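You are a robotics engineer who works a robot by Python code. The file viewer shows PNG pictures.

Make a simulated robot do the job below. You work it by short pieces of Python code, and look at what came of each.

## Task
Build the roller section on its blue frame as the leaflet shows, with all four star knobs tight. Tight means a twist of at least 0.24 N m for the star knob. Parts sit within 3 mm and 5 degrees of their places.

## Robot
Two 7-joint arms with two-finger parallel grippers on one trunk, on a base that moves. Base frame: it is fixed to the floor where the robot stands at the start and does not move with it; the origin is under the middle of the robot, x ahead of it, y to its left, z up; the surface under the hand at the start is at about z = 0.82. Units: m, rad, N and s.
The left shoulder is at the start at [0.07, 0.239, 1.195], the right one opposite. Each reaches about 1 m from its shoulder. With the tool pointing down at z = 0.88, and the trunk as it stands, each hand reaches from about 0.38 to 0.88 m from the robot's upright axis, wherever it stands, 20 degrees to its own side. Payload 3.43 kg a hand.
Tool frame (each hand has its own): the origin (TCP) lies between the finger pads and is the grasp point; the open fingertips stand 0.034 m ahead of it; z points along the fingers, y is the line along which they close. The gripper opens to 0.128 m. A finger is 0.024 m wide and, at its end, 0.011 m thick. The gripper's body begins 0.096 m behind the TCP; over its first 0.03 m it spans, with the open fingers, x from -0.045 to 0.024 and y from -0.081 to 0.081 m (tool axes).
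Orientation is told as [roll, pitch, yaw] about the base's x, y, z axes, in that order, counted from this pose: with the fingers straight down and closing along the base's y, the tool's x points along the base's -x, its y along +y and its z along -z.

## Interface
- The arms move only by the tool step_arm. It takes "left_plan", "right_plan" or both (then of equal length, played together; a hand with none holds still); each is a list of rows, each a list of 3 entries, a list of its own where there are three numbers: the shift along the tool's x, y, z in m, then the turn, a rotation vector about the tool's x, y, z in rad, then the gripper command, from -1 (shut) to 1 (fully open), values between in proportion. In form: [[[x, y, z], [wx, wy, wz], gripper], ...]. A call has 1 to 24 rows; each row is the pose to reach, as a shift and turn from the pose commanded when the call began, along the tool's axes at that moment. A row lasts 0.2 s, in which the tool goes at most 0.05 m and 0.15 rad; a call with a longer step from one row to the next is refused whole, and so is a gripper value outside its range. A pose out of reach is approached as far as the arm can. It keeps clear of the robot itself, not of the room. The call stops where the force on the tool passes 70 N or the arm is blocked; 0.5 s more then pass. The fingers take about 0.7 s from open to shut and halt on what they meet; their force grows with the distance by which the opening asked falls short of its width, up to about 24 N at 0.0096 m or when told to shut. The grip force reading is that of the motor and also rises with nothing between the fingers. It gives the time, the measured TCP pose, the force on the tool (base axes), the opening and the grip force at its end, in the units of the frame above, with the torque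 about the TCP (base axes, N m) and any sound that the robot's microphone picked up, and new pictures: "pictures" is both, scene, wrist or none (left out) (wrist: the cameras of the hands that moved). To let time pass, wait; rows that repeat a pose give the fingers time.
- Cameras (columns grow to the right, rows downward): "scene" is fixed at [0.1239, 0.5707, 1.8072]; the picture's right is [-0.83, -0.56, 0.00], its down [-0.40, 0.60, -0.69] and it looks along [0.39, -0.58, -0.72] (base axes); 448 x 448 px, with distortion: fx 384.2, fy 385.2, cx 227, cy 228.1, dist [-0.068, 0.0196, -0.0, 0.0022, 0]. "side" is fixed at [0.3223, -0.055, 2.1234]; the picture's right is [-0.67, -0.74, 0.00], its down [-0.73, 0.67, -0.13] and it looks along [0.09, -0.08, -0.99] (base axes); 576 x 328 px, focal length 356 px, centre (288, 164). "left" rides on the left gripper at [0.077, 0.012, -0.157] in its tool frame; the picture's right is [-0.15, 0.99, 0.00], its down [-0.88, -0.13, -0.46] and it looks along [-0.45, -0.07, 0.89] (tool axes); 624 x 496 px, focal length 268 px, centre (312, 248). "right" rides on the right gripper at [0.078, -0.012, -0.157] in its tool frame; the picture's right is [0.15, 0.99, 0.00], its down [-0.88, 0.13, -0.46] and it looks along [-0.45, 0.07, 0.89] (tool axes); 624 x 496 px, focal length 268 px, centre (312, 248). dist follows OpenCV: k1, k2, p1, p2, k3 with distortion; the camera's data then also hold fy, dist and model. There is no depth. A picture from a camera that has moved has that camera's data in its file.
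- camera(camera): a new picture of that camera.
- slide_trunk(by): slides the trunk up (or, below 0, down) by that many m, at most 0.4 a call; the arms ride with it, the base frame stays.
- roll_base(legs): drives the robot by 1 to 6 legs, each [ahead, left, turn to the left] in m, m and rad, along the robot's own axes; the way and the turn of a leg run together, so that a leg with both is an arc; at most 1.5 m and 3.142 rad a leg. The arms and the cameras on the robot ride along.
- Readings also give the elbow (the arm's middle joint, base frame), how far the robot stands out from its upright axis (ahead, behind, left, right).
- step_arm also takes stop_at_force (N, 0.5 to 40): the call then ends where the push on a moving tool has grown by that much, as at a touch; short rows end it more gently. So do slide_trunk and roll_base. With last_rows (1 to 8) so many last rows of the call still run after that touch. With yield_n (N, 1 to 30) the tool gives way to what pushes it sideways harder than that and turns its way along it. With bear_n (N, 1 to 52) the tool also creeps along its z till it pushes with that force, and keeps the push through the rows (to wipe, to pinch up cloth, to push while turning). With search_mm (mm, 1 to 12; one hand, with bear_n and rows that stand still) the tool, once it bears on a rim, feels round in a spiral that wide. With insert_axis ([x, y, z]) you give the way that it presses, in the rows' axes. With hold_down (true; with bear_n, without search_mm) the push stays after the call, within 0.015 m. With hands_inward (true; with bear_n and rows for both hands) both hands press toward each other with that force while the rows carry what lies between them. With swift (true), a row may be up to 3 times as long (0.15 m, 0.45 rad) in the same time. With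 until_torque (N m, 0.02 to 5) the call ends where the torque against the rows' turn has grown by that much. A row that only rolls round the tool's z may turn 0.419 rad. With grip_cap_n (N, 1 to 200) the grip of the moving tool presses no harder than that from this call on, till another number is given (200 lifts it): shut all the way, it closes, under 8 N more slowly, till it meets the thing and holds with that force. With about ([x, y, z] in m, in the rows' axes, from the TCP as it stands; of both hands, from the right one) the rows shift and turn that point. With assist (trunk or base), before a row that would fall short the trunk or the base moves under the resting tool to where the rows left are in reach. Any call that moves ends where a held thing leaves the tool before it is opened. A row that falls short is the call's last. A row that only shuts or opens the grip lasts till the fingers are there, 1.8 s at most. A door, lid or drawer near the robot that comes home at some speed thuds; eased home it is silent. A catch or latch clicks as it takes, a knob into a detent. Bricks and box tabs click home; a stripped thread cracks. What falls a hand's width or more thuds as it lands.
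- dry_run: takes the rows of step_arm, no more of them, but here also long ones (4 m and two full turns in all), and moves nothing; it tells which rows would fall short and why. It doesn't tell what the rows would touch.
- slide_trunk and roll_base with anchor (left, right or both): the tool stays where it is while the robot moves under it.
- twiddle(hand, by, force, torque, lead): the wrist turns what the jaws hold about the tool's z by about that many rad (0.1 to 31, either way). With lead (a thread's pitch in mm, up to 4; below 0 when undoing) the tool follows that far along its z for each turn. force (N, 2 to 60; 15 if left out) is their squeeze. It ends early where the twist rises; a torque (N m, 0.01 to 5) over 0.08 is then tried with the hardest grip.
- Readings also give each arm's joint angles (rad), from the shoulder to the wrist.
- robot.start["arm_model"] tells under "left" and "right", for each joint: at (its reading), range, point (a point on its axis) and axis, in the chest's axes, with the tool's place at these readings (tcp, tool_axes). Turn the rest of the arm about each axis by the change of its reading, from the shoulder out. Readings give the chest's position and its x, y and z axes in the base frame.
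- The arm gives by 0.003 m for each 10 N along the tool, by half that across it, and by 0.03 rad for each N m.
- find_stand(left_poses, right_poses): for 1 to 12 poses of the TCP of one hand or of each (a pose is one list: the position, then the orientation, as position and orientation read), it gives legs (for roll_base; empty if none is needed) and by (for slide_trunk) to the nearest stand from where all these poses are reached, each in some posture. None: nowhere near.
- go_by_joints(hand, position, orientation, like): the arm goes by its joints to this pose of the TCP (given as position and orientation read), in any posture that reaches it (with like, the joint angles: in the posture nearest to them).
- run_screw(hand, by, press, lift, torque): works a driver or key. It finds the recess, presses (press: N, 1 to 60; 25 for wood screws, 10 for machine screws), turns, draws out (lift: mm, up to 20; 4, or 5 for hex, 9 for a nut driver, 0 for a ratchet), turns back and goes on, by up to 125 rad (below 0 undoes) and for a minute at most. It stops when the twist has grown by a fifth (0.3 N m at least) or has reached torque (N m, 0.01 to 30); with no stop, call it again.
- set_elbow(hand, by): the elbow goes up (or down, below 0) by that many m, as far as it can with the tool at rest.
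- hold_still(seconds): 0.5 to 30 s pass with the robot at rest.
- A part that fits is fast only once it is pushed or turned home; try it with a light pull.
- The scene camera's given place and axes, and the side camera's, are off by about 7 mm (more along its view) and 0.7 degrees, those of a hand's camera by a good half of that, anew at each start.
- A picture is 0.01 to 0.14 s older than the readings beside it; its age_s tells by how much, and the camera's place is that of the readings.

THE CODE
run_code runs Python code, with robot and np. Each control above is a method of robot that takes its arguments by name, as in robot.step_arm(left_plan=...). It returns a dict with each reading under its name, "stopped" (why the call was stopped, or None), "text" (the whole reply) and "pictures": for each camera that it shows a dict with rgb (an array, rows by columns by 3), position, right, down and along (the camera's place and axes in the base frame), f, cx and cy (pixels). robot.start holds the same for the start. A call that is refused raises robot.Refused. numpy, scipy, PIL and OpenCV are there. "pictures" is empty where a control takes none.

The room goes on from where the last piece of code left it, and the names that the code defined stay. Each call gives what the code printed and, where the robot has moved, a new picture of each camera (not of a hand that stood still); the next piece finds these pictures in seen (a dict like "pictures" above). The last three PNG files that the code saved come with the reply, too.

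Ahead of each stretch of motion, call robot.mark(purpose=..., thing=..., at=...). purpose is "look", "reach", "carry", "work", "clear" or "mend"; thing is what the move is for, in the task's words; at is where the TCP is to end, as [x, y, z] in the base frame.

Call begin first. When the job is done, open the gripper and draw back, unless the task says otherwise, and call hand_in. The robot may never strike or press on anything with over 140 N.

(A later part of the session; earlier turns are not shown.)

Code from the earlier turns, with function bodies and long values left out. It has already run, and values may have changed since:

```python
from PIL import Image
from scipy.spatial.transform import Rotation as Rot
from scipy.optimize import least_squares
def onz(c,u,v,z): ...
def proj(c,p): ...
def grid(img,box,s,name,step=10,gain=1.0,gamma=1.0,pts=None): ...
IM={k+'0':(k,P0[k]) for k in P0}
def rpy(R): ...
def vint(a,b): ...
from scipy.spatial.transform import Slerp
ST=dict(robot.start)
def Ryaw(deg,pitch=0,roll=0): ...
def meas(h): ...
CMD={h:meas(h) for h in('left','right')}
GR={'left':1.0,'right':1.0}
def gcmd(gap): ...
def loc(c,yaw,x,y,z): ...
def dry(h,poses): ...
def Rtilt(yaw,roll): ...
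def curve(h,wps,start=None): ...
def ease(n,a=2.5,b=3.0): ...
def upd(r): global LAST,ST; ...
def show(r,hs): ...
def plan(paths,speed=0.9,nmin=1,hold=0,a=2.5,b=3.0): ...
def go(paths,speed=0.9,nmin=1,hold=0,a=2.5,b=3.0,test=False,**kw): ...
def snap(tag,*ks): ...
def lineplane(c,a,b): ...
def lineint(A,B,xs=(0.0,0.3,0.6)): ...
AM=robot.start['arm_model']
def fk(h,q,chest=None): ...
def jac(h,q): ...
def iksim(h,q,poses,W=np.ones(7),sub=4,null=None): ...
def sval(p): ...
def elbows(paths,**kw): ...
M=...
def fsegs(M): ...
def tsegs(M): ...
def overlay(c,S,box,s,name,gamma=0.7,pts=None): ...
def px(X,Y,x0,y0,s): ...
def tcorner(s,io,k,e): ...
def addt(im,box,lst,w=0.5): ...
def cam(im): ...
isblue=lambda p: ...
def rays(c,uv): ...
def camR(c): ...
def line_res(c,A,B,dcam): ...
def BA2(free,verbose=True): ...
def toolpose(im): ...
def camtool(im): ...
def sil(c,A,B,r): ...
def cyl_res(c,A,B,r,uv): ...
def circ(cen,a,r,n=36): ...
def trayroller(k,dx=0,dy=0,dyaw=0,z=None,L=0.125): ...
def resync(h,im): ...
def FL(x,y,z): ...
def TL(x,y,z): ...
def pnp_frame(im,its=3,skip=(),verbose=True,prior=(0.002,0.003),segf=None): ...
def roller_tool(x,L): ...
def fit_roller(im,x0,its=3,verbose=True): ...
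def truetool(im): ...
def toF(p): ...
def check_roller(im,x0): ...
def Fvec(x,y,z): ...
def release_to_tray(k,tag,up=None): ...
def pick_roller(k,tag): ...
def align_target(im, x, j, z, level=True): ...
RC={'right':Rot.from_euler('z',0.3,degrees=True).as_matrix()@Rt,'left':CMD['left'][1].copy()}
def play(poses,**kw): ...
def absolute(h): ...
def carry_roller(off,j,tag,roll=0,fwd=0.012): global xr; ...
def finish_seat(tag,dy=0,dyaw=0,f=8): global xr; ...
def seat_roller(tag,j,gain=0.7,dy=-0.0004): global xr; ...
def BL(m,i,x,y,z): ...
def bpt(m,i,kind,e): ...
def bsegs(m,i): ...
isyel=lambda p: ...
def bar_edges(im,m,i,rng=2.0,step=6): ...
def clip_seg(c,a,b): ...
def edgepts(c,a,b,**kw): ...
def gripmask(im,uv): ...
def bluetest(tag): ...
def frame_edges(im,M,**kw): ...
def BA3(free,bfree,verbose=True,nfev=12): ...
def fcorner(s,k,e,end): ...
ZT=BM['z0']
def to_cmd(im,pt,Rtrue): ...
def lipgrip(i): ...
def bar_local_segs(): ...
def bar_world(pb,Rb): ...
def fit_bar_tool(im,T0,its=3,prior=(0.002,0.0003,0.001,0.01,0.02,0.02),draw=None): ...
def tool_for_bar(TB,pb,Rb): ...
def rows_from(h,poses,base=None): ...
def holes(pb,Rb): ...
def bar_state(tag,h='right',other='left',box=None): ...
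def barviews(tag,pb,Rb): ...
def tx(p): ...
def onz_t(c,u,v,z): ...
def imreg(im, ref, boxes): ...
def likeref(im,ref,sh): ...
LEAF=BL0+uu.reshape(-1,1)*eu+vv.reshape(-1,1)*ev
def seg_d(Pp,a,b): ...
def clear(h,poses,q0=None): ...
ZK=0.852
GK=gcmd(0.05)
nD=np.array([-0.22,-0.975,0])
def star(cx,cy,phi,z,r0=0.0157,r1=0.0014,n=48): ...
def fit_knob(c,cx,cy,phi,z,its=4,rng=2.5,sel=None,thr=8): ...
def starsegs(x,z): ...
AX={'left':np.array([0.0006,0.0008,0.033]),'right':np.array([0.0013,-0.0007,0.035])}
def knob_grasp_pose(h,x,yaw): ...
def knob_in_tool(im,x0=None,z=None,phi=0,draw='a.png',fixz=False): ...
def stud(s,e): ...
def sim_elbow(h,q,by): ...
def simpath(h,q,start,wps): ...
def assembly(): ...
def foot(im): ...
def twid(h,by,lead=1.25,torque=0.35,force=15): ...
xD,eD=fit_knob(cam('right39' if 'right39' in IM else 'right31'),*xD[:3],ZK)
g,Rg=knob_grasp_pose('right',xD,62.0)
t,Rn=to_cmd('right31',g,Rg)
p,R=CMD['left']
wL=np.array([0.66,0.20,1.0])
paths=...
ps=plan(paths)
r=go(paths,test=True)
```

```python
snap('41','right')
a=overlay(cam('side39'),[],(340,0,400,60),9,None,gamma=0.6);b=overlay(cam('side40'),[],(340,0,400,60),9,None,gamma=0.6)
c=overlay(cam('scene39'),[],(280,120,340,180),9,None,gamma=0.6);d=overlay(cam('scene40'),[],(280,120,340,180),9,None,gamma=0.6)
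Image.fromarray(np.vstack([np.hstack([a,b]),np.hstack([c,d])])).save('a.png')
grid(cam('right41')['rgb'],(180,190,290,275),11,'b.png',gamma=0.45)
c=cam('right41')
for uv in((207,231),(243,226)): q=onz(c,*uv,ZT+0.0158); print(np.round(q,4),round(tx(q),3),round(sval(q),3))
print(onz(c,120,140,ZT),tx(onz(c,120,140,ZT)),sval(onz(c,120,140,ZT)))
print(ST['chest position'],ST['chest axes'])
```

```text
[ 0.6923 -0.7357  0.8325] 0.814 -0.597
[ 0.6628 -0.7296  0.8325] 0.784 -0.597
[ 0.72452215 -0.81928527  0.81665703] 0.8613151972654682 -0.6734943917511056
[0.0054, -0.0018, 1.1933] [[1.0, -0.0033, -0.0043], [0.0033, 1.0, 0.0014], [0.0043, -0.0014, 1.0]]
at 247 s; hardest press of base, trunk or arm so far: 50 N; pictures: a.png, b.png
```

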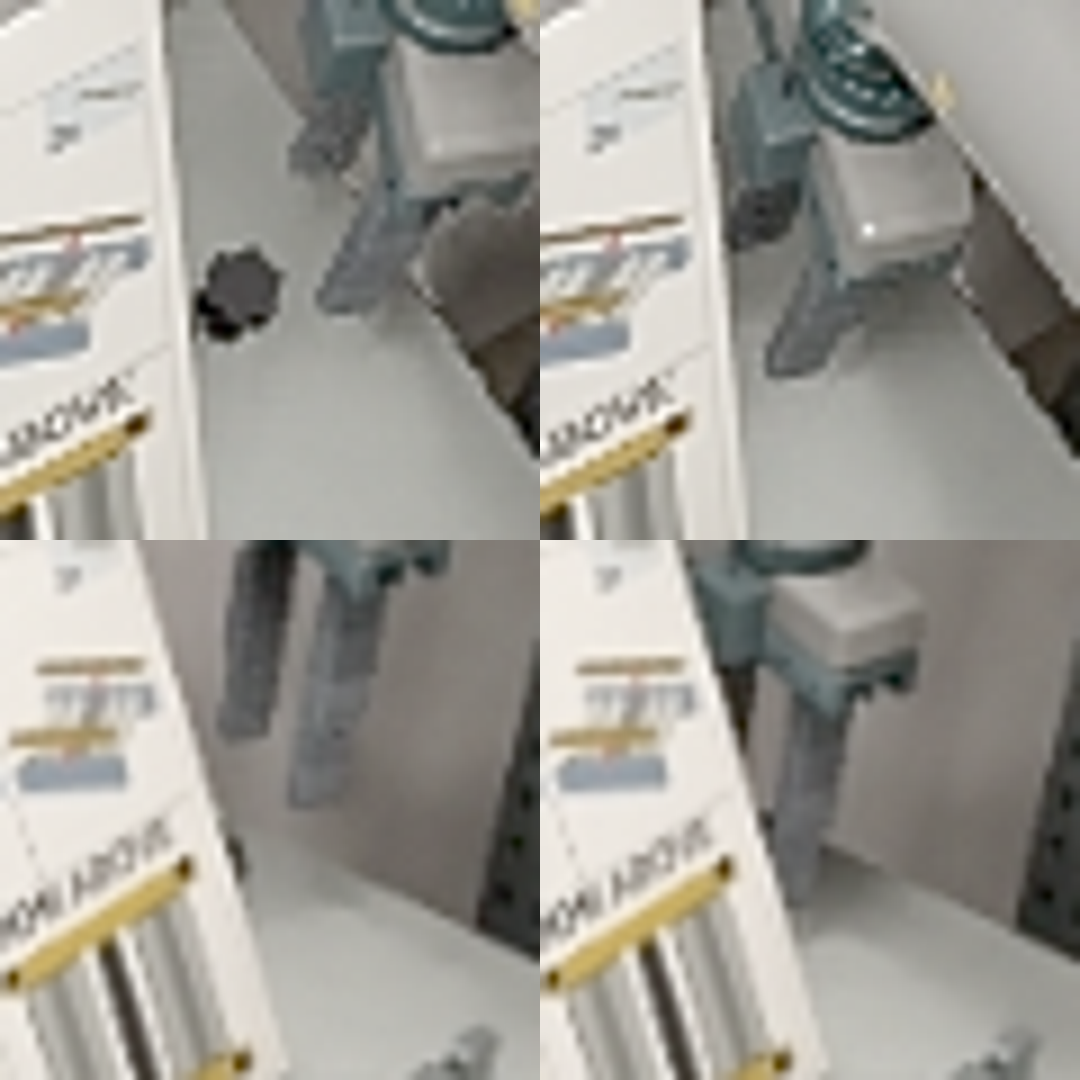

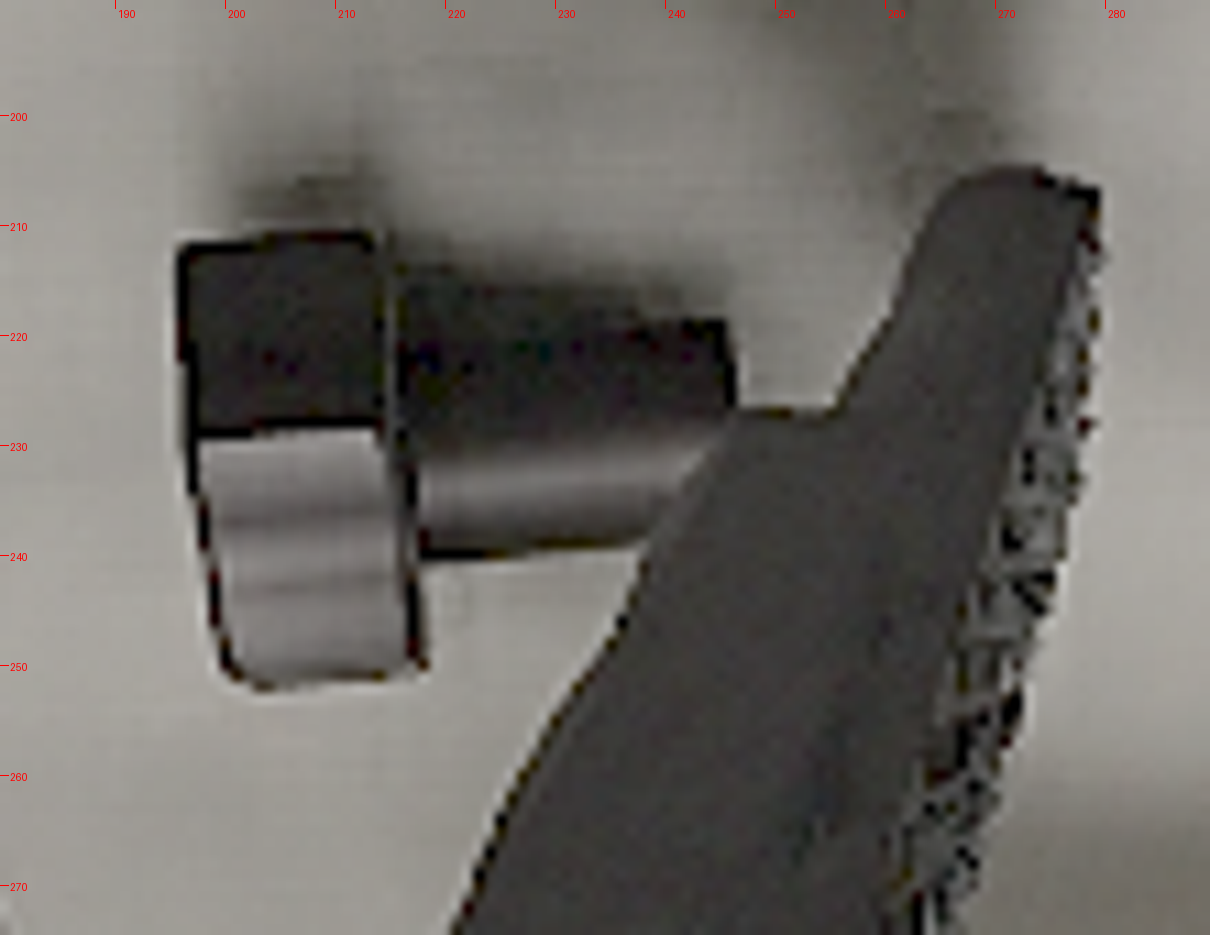

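```python
KH=0.0355; HT=0.0135
def knobmodel(top,a,side,r0=0.0159,r1=0.0016):
    # top: centre of the head's top face; a: axis from head to foot; side: direction of a lobe
    a=np.array(a,float)/np.linalg.norm(a); u=side-(side@a)*a; u/=np.linalg.norm(u); w=np.cross(a,u)
    th=np.linspace(0,2*np.pi,37); r=r0+r1*np.cos(6*th); ring=np.outer(r*np.cos(th),u)+np.outer(r*np.sin(th),w); S=[]
    for z in(0,HT): S+=[(top+a*z+ring[i],top+a*z+ring[i+1]) for i in range(36)]
    S+=[(top+ring[i],top+a*HT+ring[i]) for i in range(0,36,6)]
    return S+circ(top+a*KH,a,0.008,16)+circ(top+a*HT,a,0.008,16)
c=cam('right41'); zc=ZT+0.0158
hd=np.radians(168.3); aD=np.array([np.cos(hd),np.sin(hd),0]); top=onz(c,200.5,231.3,zc); print(top,tx(top))
overlay(c,knobmodel(top,aD,np.cross(aD,[0,0,1])),(180,190,290,275),11,'a.png',gamma=0.45)
BOXES=[((-0.026,-0.063,-0.150),(0.026,0.063,-0.094)),((-0.042,-0.042,-0.2),(0.042,0.042,-0.15)),((0.02,-0.035,-0.19),(0.105,0.035,-0.14)),((-0.012,-0.045,-0.094),(0.012,0.045,0.034)),((-0.047,-0.025,-0.16),(0,0.025,-0.094))]
def tiltR(yaw,toward,deg):
    # upright tool at this yaw, leaned so that the wrist goes toward the heading 'toward'
    t=np.radians(toward); ax=np.cross([0,0,1],[np.cos(t),np.sin(t),0])
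    return Rot.from_rotvec(ax*np.radians(deg)).as_matrix()@Ryaw(yaw)
mid=top+aD*KH/2
for deg in(12,15,20):
    R1=tiltR(78.3,168.3,deg); g1=np.array([mid[0],mid[1],ZT+0.016])-R1@AX['right']
    resync('right','right41'); p,R=CMD['right']
    paths={'right':[(p+nD*0.008+[0,0,0.028],R,gcmd(0.06)),(g1-R1[:,2]*0.035+nD*0.005,R1,gcmd(0.06)),(g1,R1,gcmd(0.06))]}
    print(deg); clear('right',plan(paths,speed=0.3)['right']); go(paths,test=True)
```

```text
[ 0.69745609 -0.73722677  0.83245703] 0.8197746042529133
12
fore,barrel,hand,wall min mm [38. 17. 12. 25.] end [38. 17. 20. 25.] elbow s [-0.549 -0.52 ] q [ 1.32  1.01 -1.37  0.72 -1.63  1.26  1.46] elbow [ 0.316 -0.588  1.136]
7 rows every row is in reach
15
fore,barrel,hand,wall min mm [44. 24. 12. 33.] end [44. 24. 20. 33.] elbow s [-0.553 -0.537] q [ 1.29  1.07 -1.36  0.82 -1.63  1.19  1.51] elbow [ 0.297 -0.601  1.136]
8 rows every row is in reach
20
fore,barrel,hand,wall min mm [50. 33. 12. 45.] end [54. 37. 20. 45.] elbow s [-0.571 -0.543] q [ 1.26  1.14 -1.36  0.96 -1.64  1.08  1.58] elbow [ 0.268 -0.617  1.135]
8 rows every row is in reach
at 247 s; hardest press of base, trunk or arm so far: 50 N; pictures: scene, side, a.png
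```

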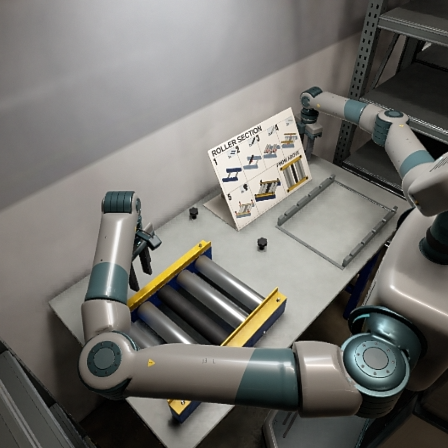

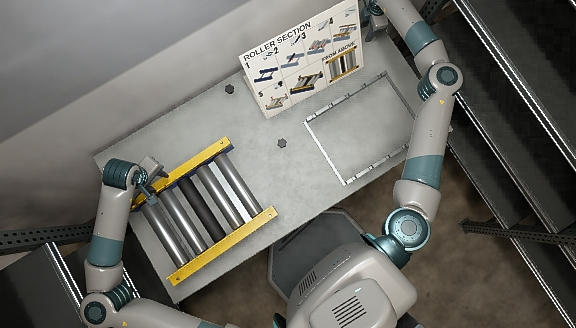

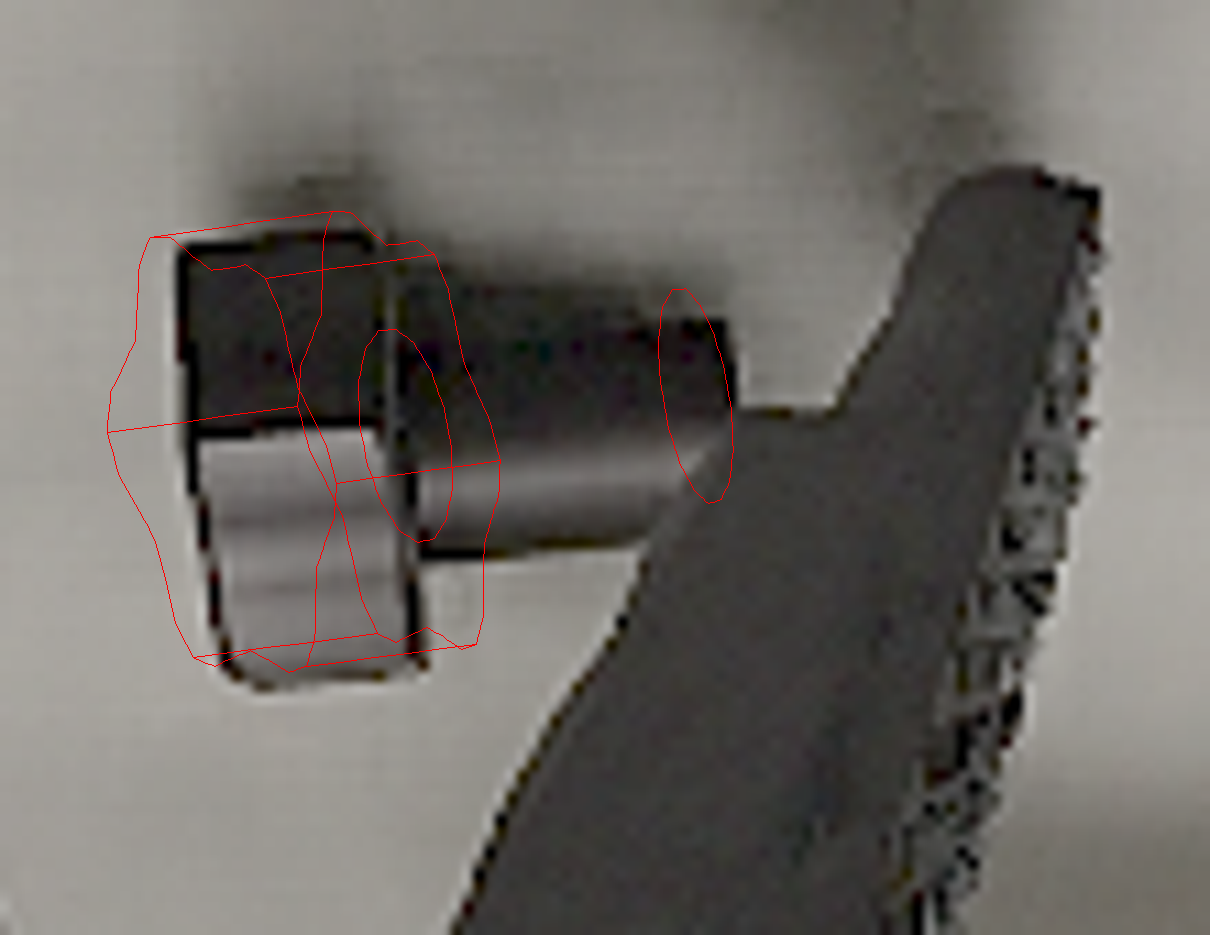

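```python
print(BOXES)
snap('42','right','left','scene','side')
Image.fromarray(IM['right42'][1]['rgb']).resize((1248,992),Image.BICUBIC).save('a.png')
c=cam('side42') if 'side42' in IM else None
Image.fromarray(c['rgb']).resize((1152*1,656*1),Image.BICUBIC).save('b.png')
Image.fromarray(cam('scene42')['rgb']).resize((896,896),Image.BICUBIC).save('c.png')
```

```text
[((-0.026, -0.063, -0.15), (0.026, 0.063, -0.094)), ((-0.042, -0.042, -0.2), (0.042, 0.042, -0.15)), ((0.02, -0.035, -0.19), (0.105, 0.035, -0.14)), ((-0.012, -0.045, -0.094), (0.012, 0.045, 0.034)), ((-0.047, -0.025, -0.16), (0, 0.025, -0.094))]
at 247 s; hardest press of base, trunk or arm so far: 50 N; pictures: a.png, b.png, c.png
```

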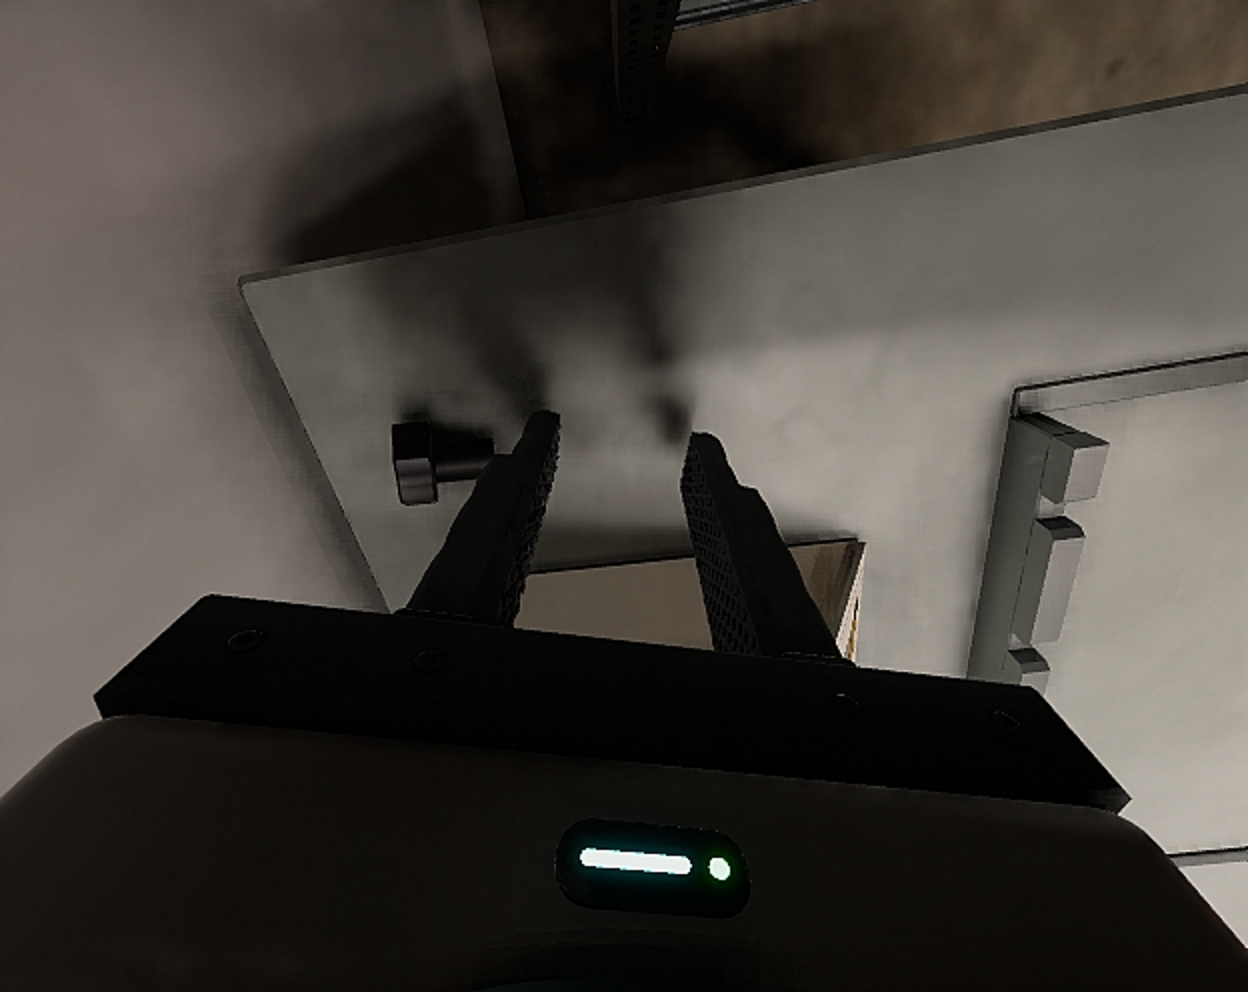

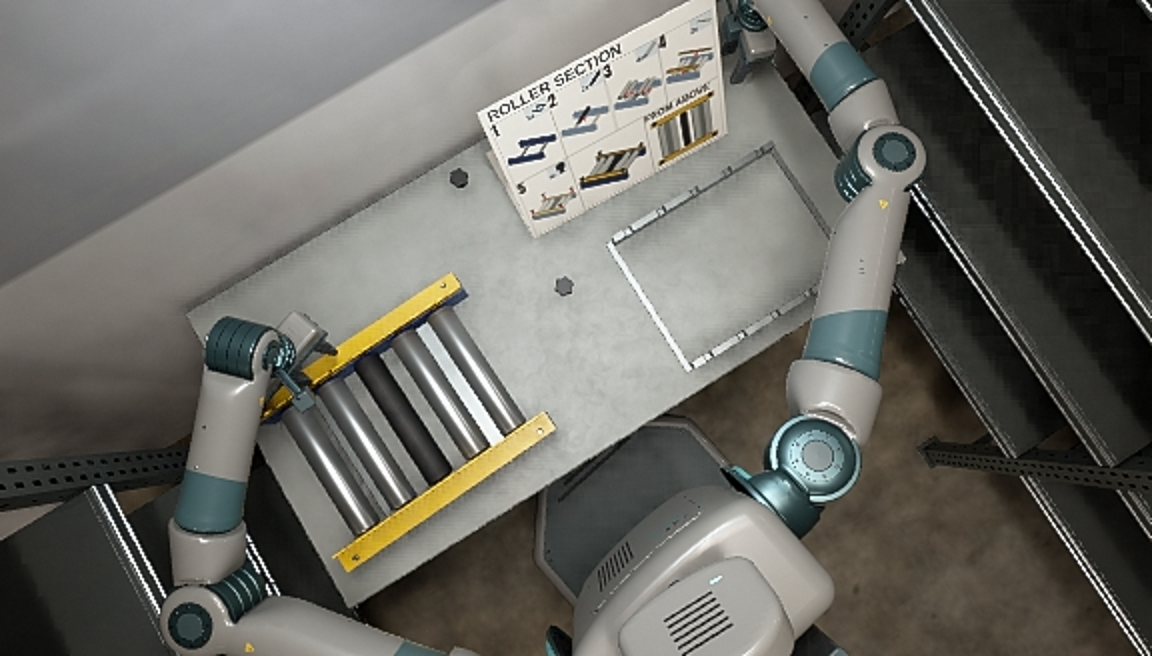

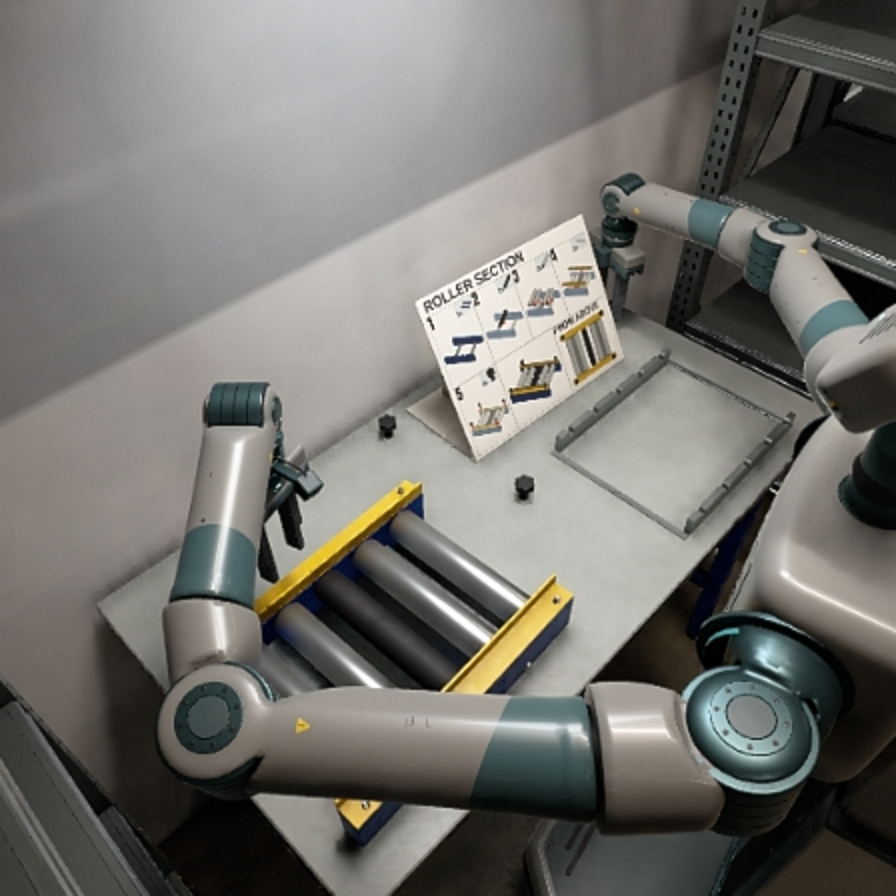

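```python
c=cam('right42')
grid(c['rgb'],(185,195,275,265),12,'a.png',step=5,gain=1.6,gamma=0.6)
print(top,aD,mid,KH,HT)
overlay(c,knobmodel(top,aD,np.cross(aD,[0,0,1.])),(185,195,275,265),12,'b.png',gamma=0.5)
print(c['position'])
```

```text
[ 0.69745609 -0.73722677  0.83245703] [-0.97922281  0.2027873   0.        ] [ 0.68007488 -0.7336273   0.83245703] 0.0355 0.0135
[ 0.5824046  -0.78914153  1.03368038]
at 247 s; hardest press of base, trunk or arm so far: 50 N; pictures: a.png, b.png
```

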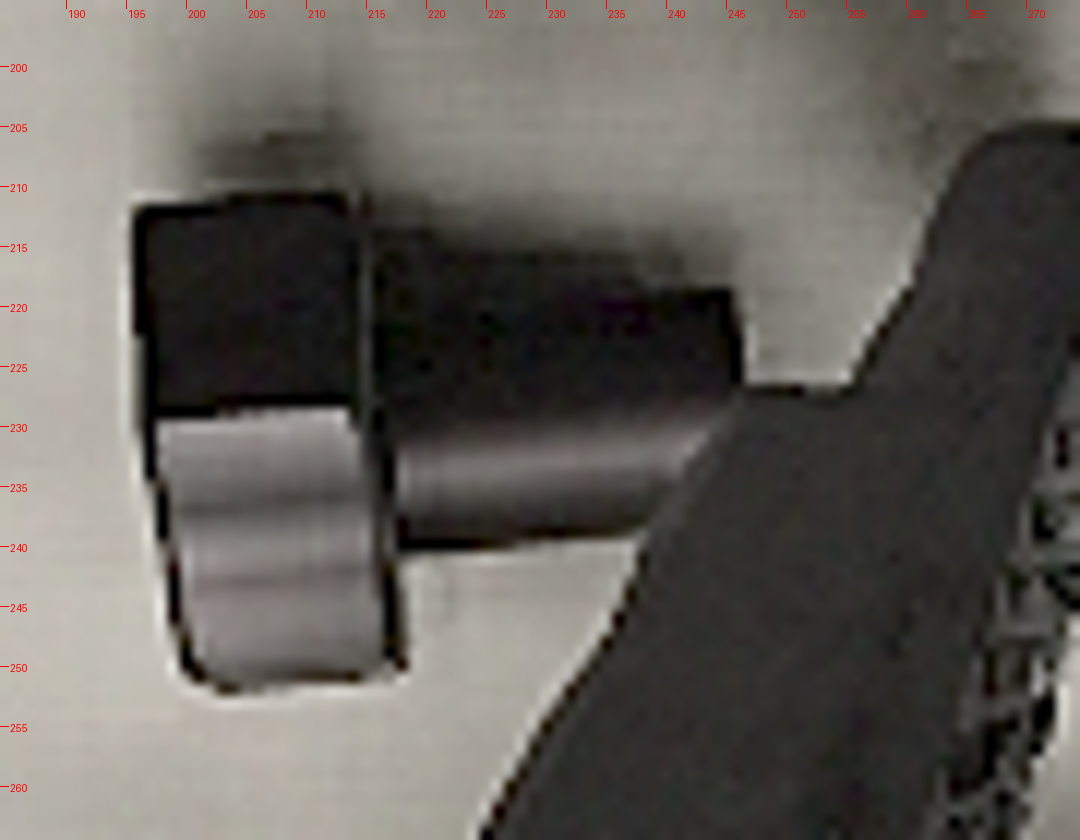

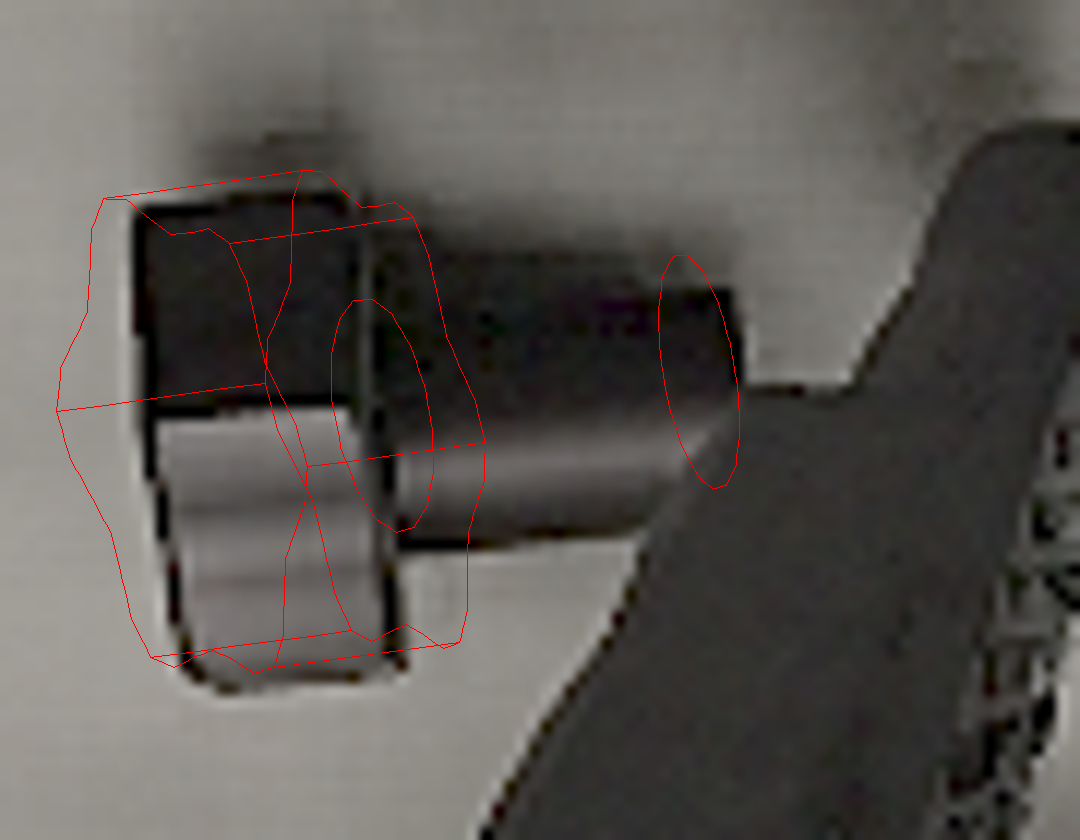

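```python
from scipy.spatial import ConvexHull
def kpts(x):
    tp=np.array(x[:3]); hd,ti,ro=x[3:6]
    a=np.array([np.cos(hd)*np.cos(ti),np.sin(hd)*np.cos(ti),-np.sin(ti)])
    u0=np.cross(a,[0,0,1.]);u0/=np.linalg.norm(u0); w0=np.cross(a,u0)
    u=u0*np.cos(ro)+w0*np.sin(ro); w=np.cross(a,u)
    th=np.linspace(0,2*np.pi,73)[:-1]; r=0.0159+0.0016*np.cos(6*th)
    ring=np.outer(r*np.cos(th),u)+np.outer(r*np.sin(th),w); hub=0.008*(np.outer(np.cos(th),u)+np.outer(np.sin(th),w))
    return np.vstack([tp+ring,tp+a*HT+ring]),np.vstack([tp+a*HT+hub,tp+a*KH+hub]),a,u
def hd_(uv,pts):
    H=ConvexHull(uv).equations; return (pts@H[:,:2].T+H[:,2]).max(1)
headE=np.array([(195.3,213),(195.6,220),(196.0,228),(197.0,237),(198.3,245),(199.3,250),(203,252.3),(210,251.7),(216,251),(218.5,249),(218.2,244),(198,211.3),(205,210.5),(211,210.2),(214.6,213),(215.5,222)])
hubE=np.array([(220,240.6),(228,240),(236,239.2),(246.3,222),(246.5,225),(243,218.3),(238,218.5)])
def res(x):
    A,B,a,u=kpts(x)
    return np.concatenate([hd_(proj(c,A),headE)/0.5,hd_(proj(c,B),hubE)/0.5,[(A[:,2].min()-ZT)/0.0005,x[5]/0.2]])
x0=np.array([*top,np.radians(170),np.radians(18),0])
s=least_squares(res,x0,x_scale=[1e-3]*3+[.02]*3); xD=s.x
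A,B,aD,uD=kpts(xD); top=xD[:3]
print(np.round(xD[:3],4),np.round(np.degrees(xD[3:]),1),np.round(s.fun,1),'hub low',B[:,2].min()-ZT)
overlay(c,knobmodel(top,aD,uD),(185,195,275,265),12,'b.png',gamma=0.5)
print(tx(top),sval(top),tx(top+aD*KH),sval(top+aD*KH), 'leaflet',LEAF.shape)
print({k:np.round(ST[k],3) for k in ['right_joint angles','left_joint angles','chest position']})
print(AM['right']['range'])
```

```text
[ 0.6959 -0.7389  0.8378] [156.7  18.4   9.2] [ 0.4  0.6  0.8  0.8  0.9  0.6  0.7  0.8  0.6 -0.3 -0.3  0.2  1.1  1.1
 -1.  -1.3  1.2  1.3  1.   3.7  3.3  0.9  1.2  2.2  0.8] hub low 0.0023490748034207254
0.8185397843297046 -0.5996400452132354 0.7856985356984052 -0.5921831447960809 leaflet (5185, 3)
{'right_joint angles': array([ 1.349,  1.105, -1.407,  0.895, -1.63 ,  1.48 ,  1.847]), 'left_joint angles': array([ 1.494,  0.604, -1.319,  1.588, -1.637,  1.773, -2.023]), 'chest position': array([ 0.005, -0.002,  1.193])}
[[-1.15192, 2.96706], [-0.40143, 2.56563], [-2.56563, 2.56563], [0.03491, 2.51327], [-2.86234, 2.86234], [-2.00713, 2.00713], [-3.00197, 3.00197]]
at 247 s; hardest press of base, trunk or arm so far: 50 N; pictures: b.png
```

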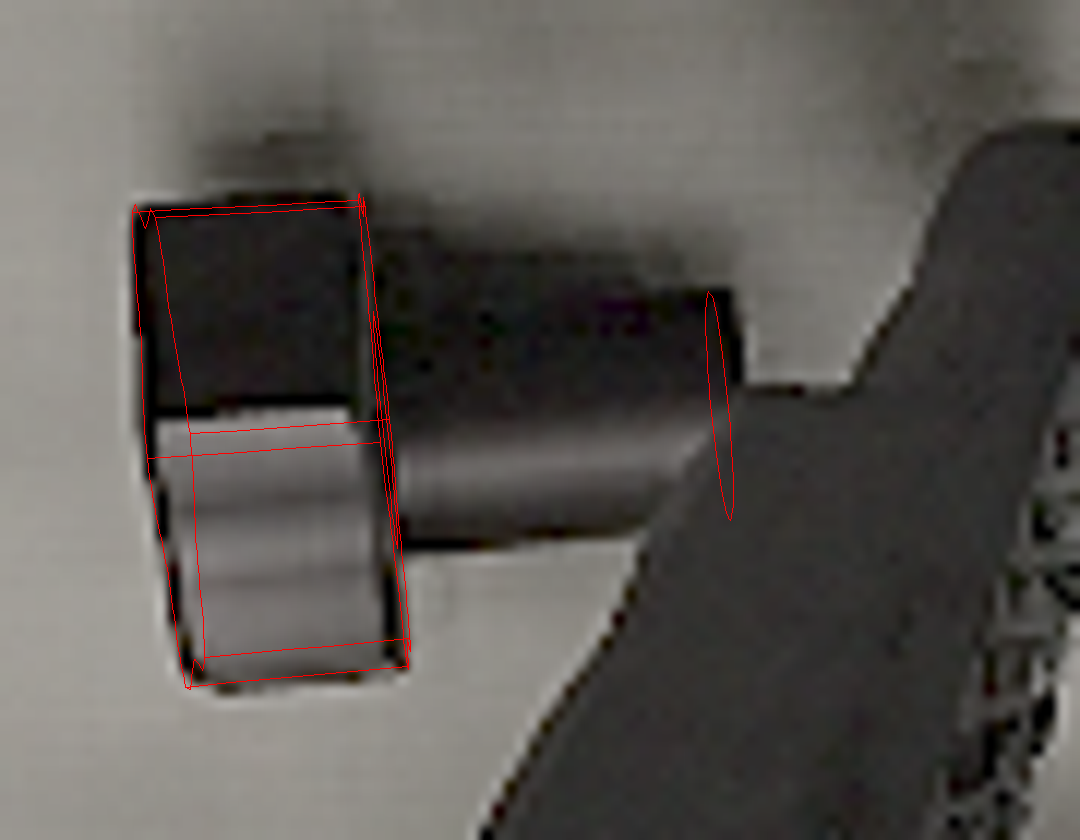

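```python
h='right'
def endgrasp(top,a,tilt,gap,clr=0.002):
    hd=np.degrees(np.arctan2(a[1],a[0])); R=tiltR(hd-90,hd,tilt); m=top+a*KH/2
    # slide along tool z until the lowest finger corner is clr above the table
    cs=np.array([[x,y,0] for x in(-.012,.012) for y in(-gap/2-.011,gap/2+.011)])@R.T+m
    d=(cs[:,2].min()-ZT-clr)/(-R[2,2]); print('tip plane below knob middle mm',round(d*1000,1))
    return m+R[:,2]*d-R@AX[h],R
topD=top-[0,0,0.001]
gD,RD=endgrasp(topD,aD,13,0.05)
print(gD,np.degrees(rpy(RD)))
resync(h,'right42'); tD,RnD=to_cmd('right42',gD,RD)
p0,Rc=CMD[h]
hov=tD-RnD[:,2]*0.036
w1=p0+[0.012,-0.004,0.022]+nD*0.004
wps=[(w1,Slerp([0,1],Rot.from_matrix([Rc,RnD]))(0.3).as_matrix(),gcmd(0.052)),(hov,RnD,gcmd(0.052))]
print(p0,w1,hov)
q=simpath(h,ST['right_joint angles'],CMD[h],wps)
q=simpath(h,q,(hov,RnD),[(tD,RnD,0)])
go({h:wps},speed=0.5,test=True)
cs=cam('side42')
for nme,uv in dict(rackFL=(610,243),rackFR=(772,146),rackNL=(690,370),edge1=(560,490),edge2=(800,342),bar_fr=(466,292),bar_nr=(556,430),A=(564,286)).items():
    p=onz(cs,uv[0]/2,uv[1]/2,ZT+0.005); print(nme,np.round(p,3),round(tx(p),3),round(sval(p),3))
```

```text
tip plane below knob middle mm 4.6
[ 0.67402363 -0.72802616  0.86070075] [-13.           0.          66.71798996]
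[ 0.60950959 -0.71424302  0.87815707] [ 0.62062959 -0.72214302  0.90015707] [ 0.66658483 -0.72482527  0.89577808]
fore,barrel,hand,wall min mm [44. 28.  5. 30.] end [44. 28.  5. 30.] elbow s [-0.548 -0.539] q [ 1.36  1.08 -1.38  0.88 -1.7   1.28  1.78] elbow [ 0.296 -0.603  1.15 ]
fore,barrel,hand,wall min mm [26.  6.  5. 22.] end [26.  6.  8. 22.] elbow s [-0.539 -0.525] q [ 1.31  1.03 -1.38  0.78 -1.68  1.22  1.73] elbow [ 0.311 -0.591  1.134]
7 rows every row is in reach
rackFL [ 0.51  -0.317  0.822] 0.559 -0.219
rackFR [ 0.443 -0.673  0.822] 0.558 -0.58
rackNL [ 0.237 -0.266  0.822] 0.282 -0.218
edge1 [0.236 0.054 0.822] 0.222 0.096
edge2 [ 0.139 -0.451  0.822] 0.219 -0.418
bar_fr [ 0.62  -0.057  0.822] 0.62 0.057
bar_nr [ 0.32  -0.012  0.822] 0.317 0.047
A [ 0.507 -0.199  0.822] 0.535 -0.103
at 247 s; hardest press of base, trunk or arm so far: 50 N; pictures: scene, side
```

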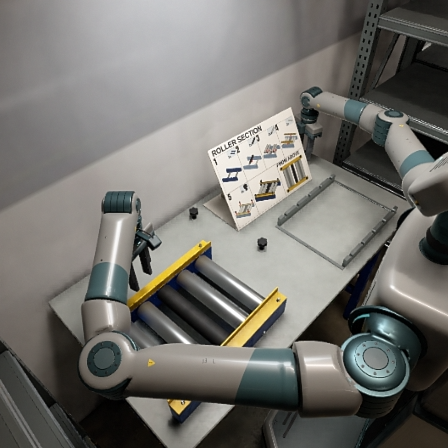

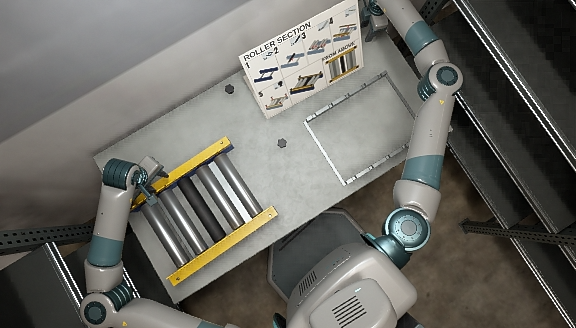

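```python
def endgrasp(top,a,tilt,gap,clr=0.002,side=0,dyaw=0):
    hd=np.degrees(np.arctan2(a[1],a[0]))+dyaw; R=tiltR(hd-90,hd,tilt); m=top+a*KH/2
    R=R@Rot.from_rotvec([0,np.radians(side),0]).as_matrix()
    cs=np.array([[x,y,0] for x in(-.012,.012) for y in(-gap/2-.011,gap/2+.011)])@R.T+m
    d=(cs[:,2].min()-ZT-clr)/(-R[2,2]); print('tip plane below knob middle mm',round(d*1000,1))
    return m+R[:,2]*d-R@AX[h],R
gD,RD=endgrasp(topD,aD,12,0.05,clr=0.0015,side=-5,dyaw=3)
print('wrist s',sval(gD-RD[:,2]*0.236),sval(gD))
tD,RnD=to_cmd('right42',gD,RD)
hov=tD-RnD[:,2]*0.036
w1=p0+[0.010,-0.004,0.022]+nD*0.006
wps=[(w1,Slerp([0,1],Rot.from_matrix([Rc,RnD]))(0.35).as_matrix(),gcmd(0.052)),(hov,RnD,gcmd(0.052))]
q=simpath(h,ST['right_joint angles'],CMD[h],wps)
q=simpath(h,q,(hov,RnD),[(tD,RnD,0)])
if sval(gD-RD[:,2]*0.236)<sval(gD)-0.005:
    robot.mark(purpose='mend',thing='star knob that tipped over',at=[float(v) for v in gD])
    r=go({h:wps},speed=0.45)
    snap('43','right')
    c=cam('right43')
    overlay(c,knobmodel(top,aD,uD),(250,170,390,290),8,'a.png',gamma=0.5)
```

```text
tip plane below knob middle mm 4.7
wrist s -0.6080041986311823 -0.5960523551253845
fore,barrel,hand,wall min mm [49. 31. 12. 31.] end [65. 46. 26. 31.] elbow s [-0.552 -0.533] q [ 1.35  1.05 -1.34  0.75 -1.59  1.3   1.59] elbow [ 0.303 -0.598  1.148]
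fore,barrel,hand,wall min mm [49. 26. 26. 23.] end [49. 26. 26. 23.] elbow s [-0.533 -0.516] q [ 1.3   1.   -1.34  0.65 -1.57  1.25  1.53] elbow [ 0.32  -0.585  1.132]
t 249.2 stopped: None
right pos [0.6664, -0.7319, 0.8953] rpy [-11.97, -4.98, 71.1] F [0.3, -0.7, 0.5] T [0.01, -0.02, -0.02] gap 0.0516 gf 0.1
   q [1.344, 1.072, -1.33, 0.78, -1.592, 1.307, 1.592] elbow [0.2976, -0.6004, 1.1492] err mm [1.1, -0.5, -0.5]
  > right joints allow a turn about the tool's z of: [1.396, -4.538]
  > hardest press of base, trunk or arm so far: 50 N
  > stops so far: 1
at 249 s; hardest press of base, trunk or arm so far: 50 N; pictures: scene, right, side, a.png
```

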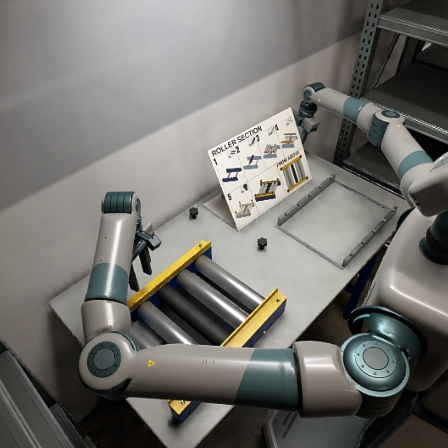

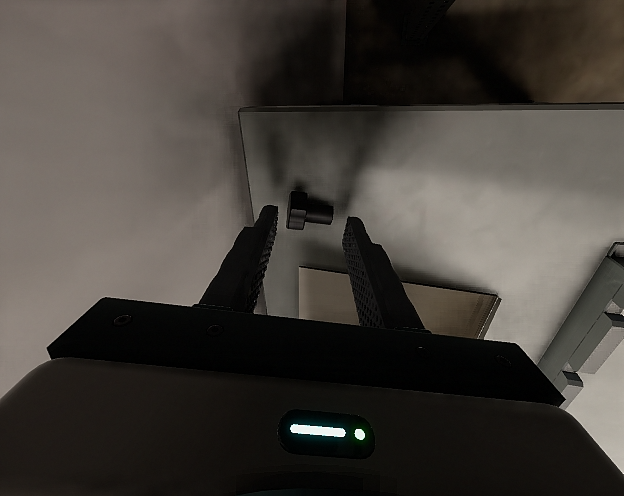

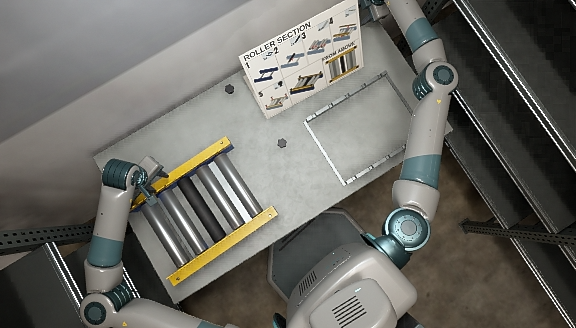

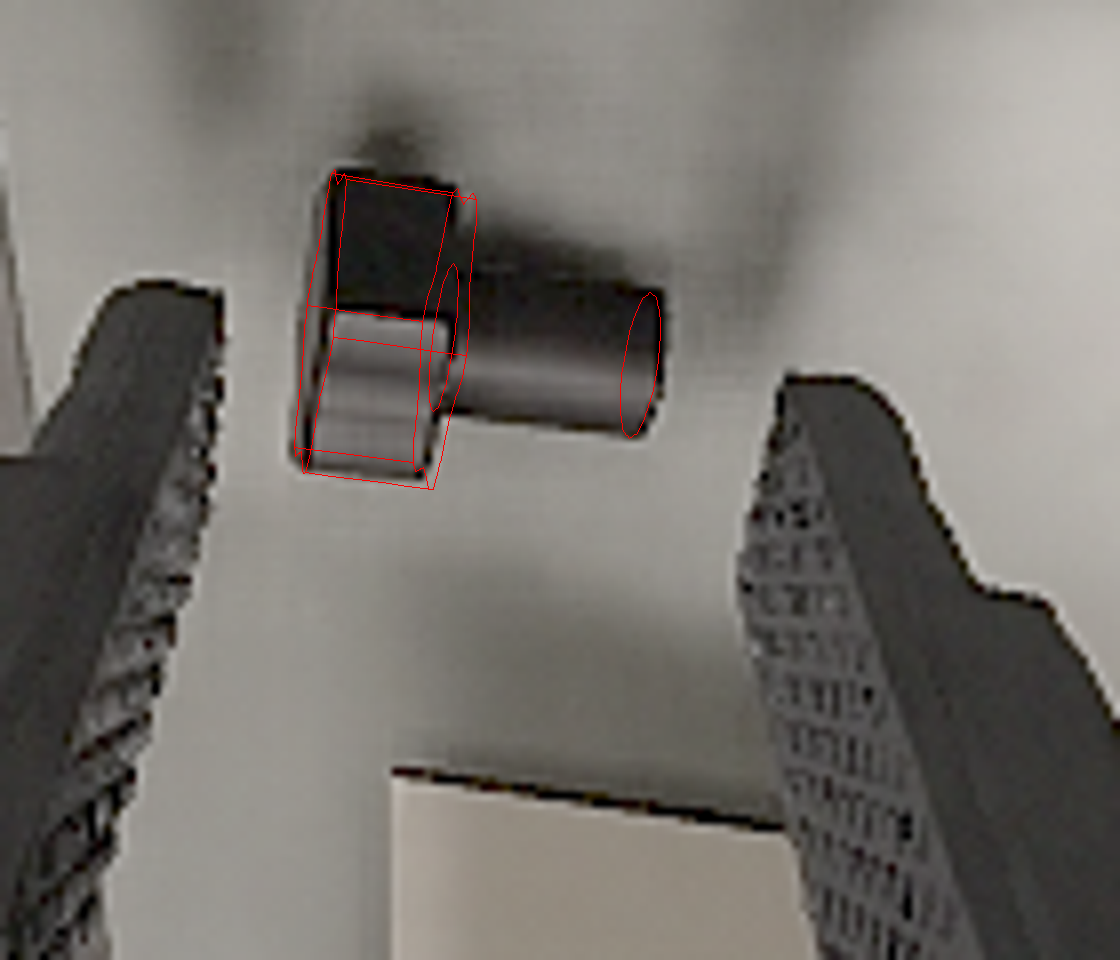

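```python
resync(h,'right43'); tD,RnD=to_cmd('right43',gD,RD)
pt,Rt=truetool('right43'); print('knob mid in tool now',np.round((topD+aD*KH/2-pt)@Rt,4),'AX',AX[h])
r=go({h:[(tD,RnD,GR[h])]},speed=0.16,stop_at_force=4)
snap('44','right'); c=cam('right44')
pt,Rt=truetool('right44'); print('knob mid in tool',np.round((topD+aD*KH/2-pt)@Rt,4))
overlay(c,knobmodel(top,aD,uD),(250,170,390,290),8,'a.png',gamma=0.5)
```

```text
knob mid in tool now [ 0.0006 -0.0015  0.0662] AX [ 0.0013 -0.0007  0.035 ]
t 251.5 stopped: None
right pos [0.6756, -0.7314, 0.862] rpy [-12.15, -4.93, 70.76] F [-0.5, -1.3, 0.2] T [0.01, 0.03, 0.03] gap 0.0516 gf 0.4
   q [1.299, 1.018, -1.326, 0.691, -1.581, 1.257, 1.555] elbow [0.3129, -0.5903, 1.1341] err mm [2.2, -0.4, 1.3]
  > right joints allow a turn about the tool's z of: [1.396, -4.538]
  > hardest press of base, trunk or arm so far: 50 N
  > stops so far: 1
knob mid in tool [ 0.0033 -0.0005  0.0317]
at 252 s; hardest press of base, trunk or arm so far: 50 N; pictures: scene, right, side, a.png
```

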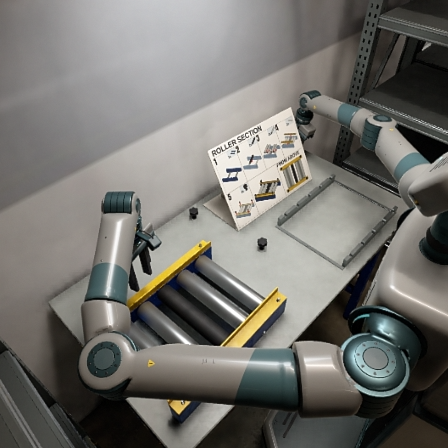

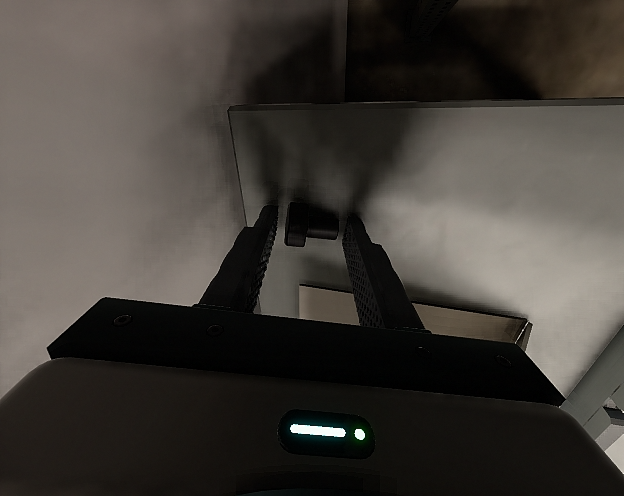

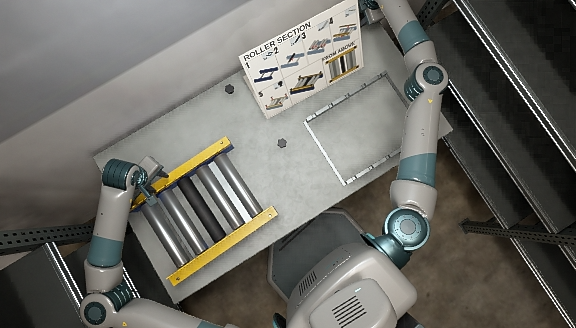

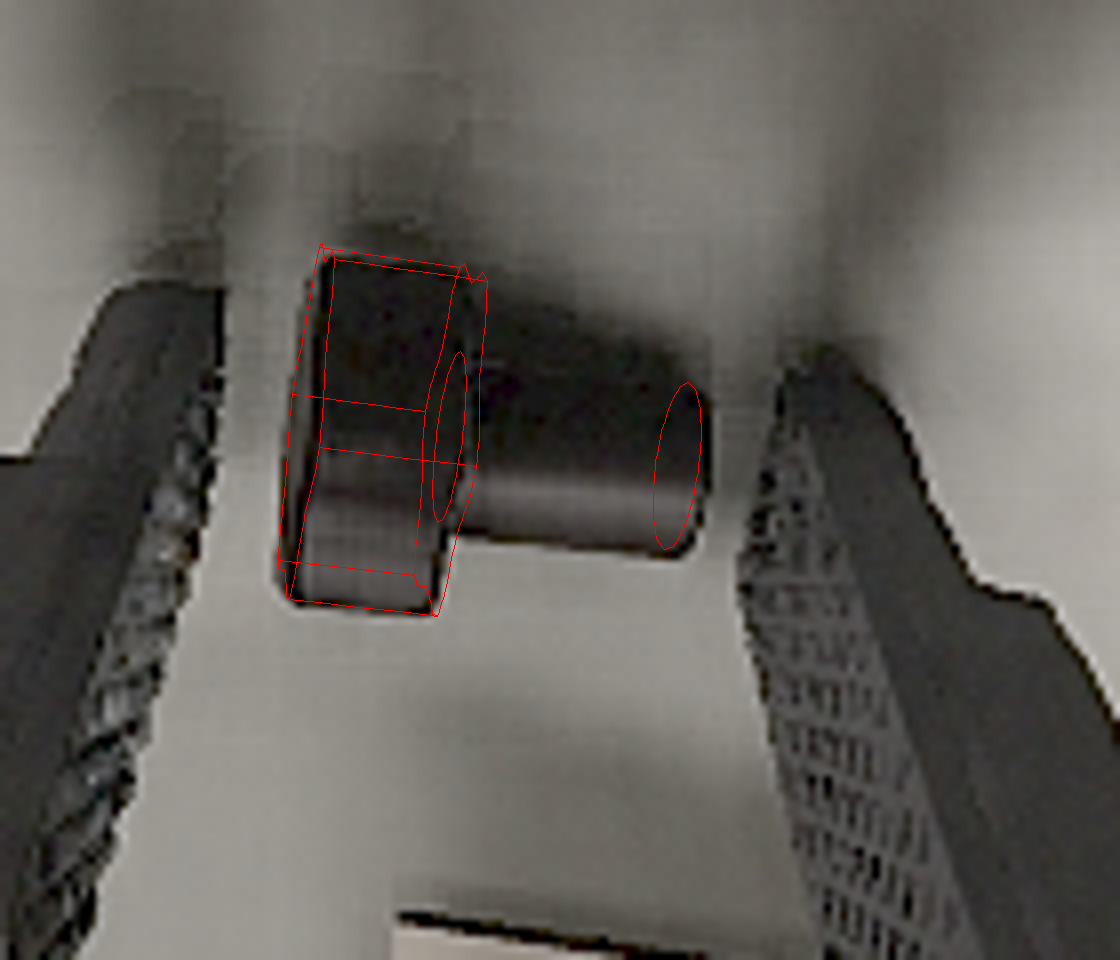

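```python
p,R=CMD[h]; d=R@np.array([0.0015,0,0.0015])
r=play({h:[(p+d*0.5,R,gcmd(0.046)),(p+d,R,gcmd(0.041)),(p+d,R,gcmd(0.036)),(p+d,R,gcmd(0.031)),(p+d,R,-1)]})
snap('45','right'); c=cam('right45')
overlay(c,knobmodel(top,aD,uD),(250,170,390,290),8,'a.png',gamma=0.4)
```

```text
t 253.2 stopped: None
right pos [0.6743, -0.7312, 0.8597] rpy [-12.03, -4.7, 70.76] F [0.7, -1.2, 1.9] T [-0.02, 0.02, 0.0] gap 0.0372 gf 23.3
   q [1.297, 1.018, -1.328, 0.689, -1.583, 1.253, 1.553] elbow [0.3122, -0.5881, 1.1312] err mm [1.1, 1.2, 0.6]
  > right joints allow a turn about the tool's z of: [1.396, -4.538]
  > hardest press of base, trunk or arm so far: 50 N
  > stops so far: 1
at 253 s; hardest press of base, trunk or arm so far: 50 N; pictures: scene, right, side, a.png
```

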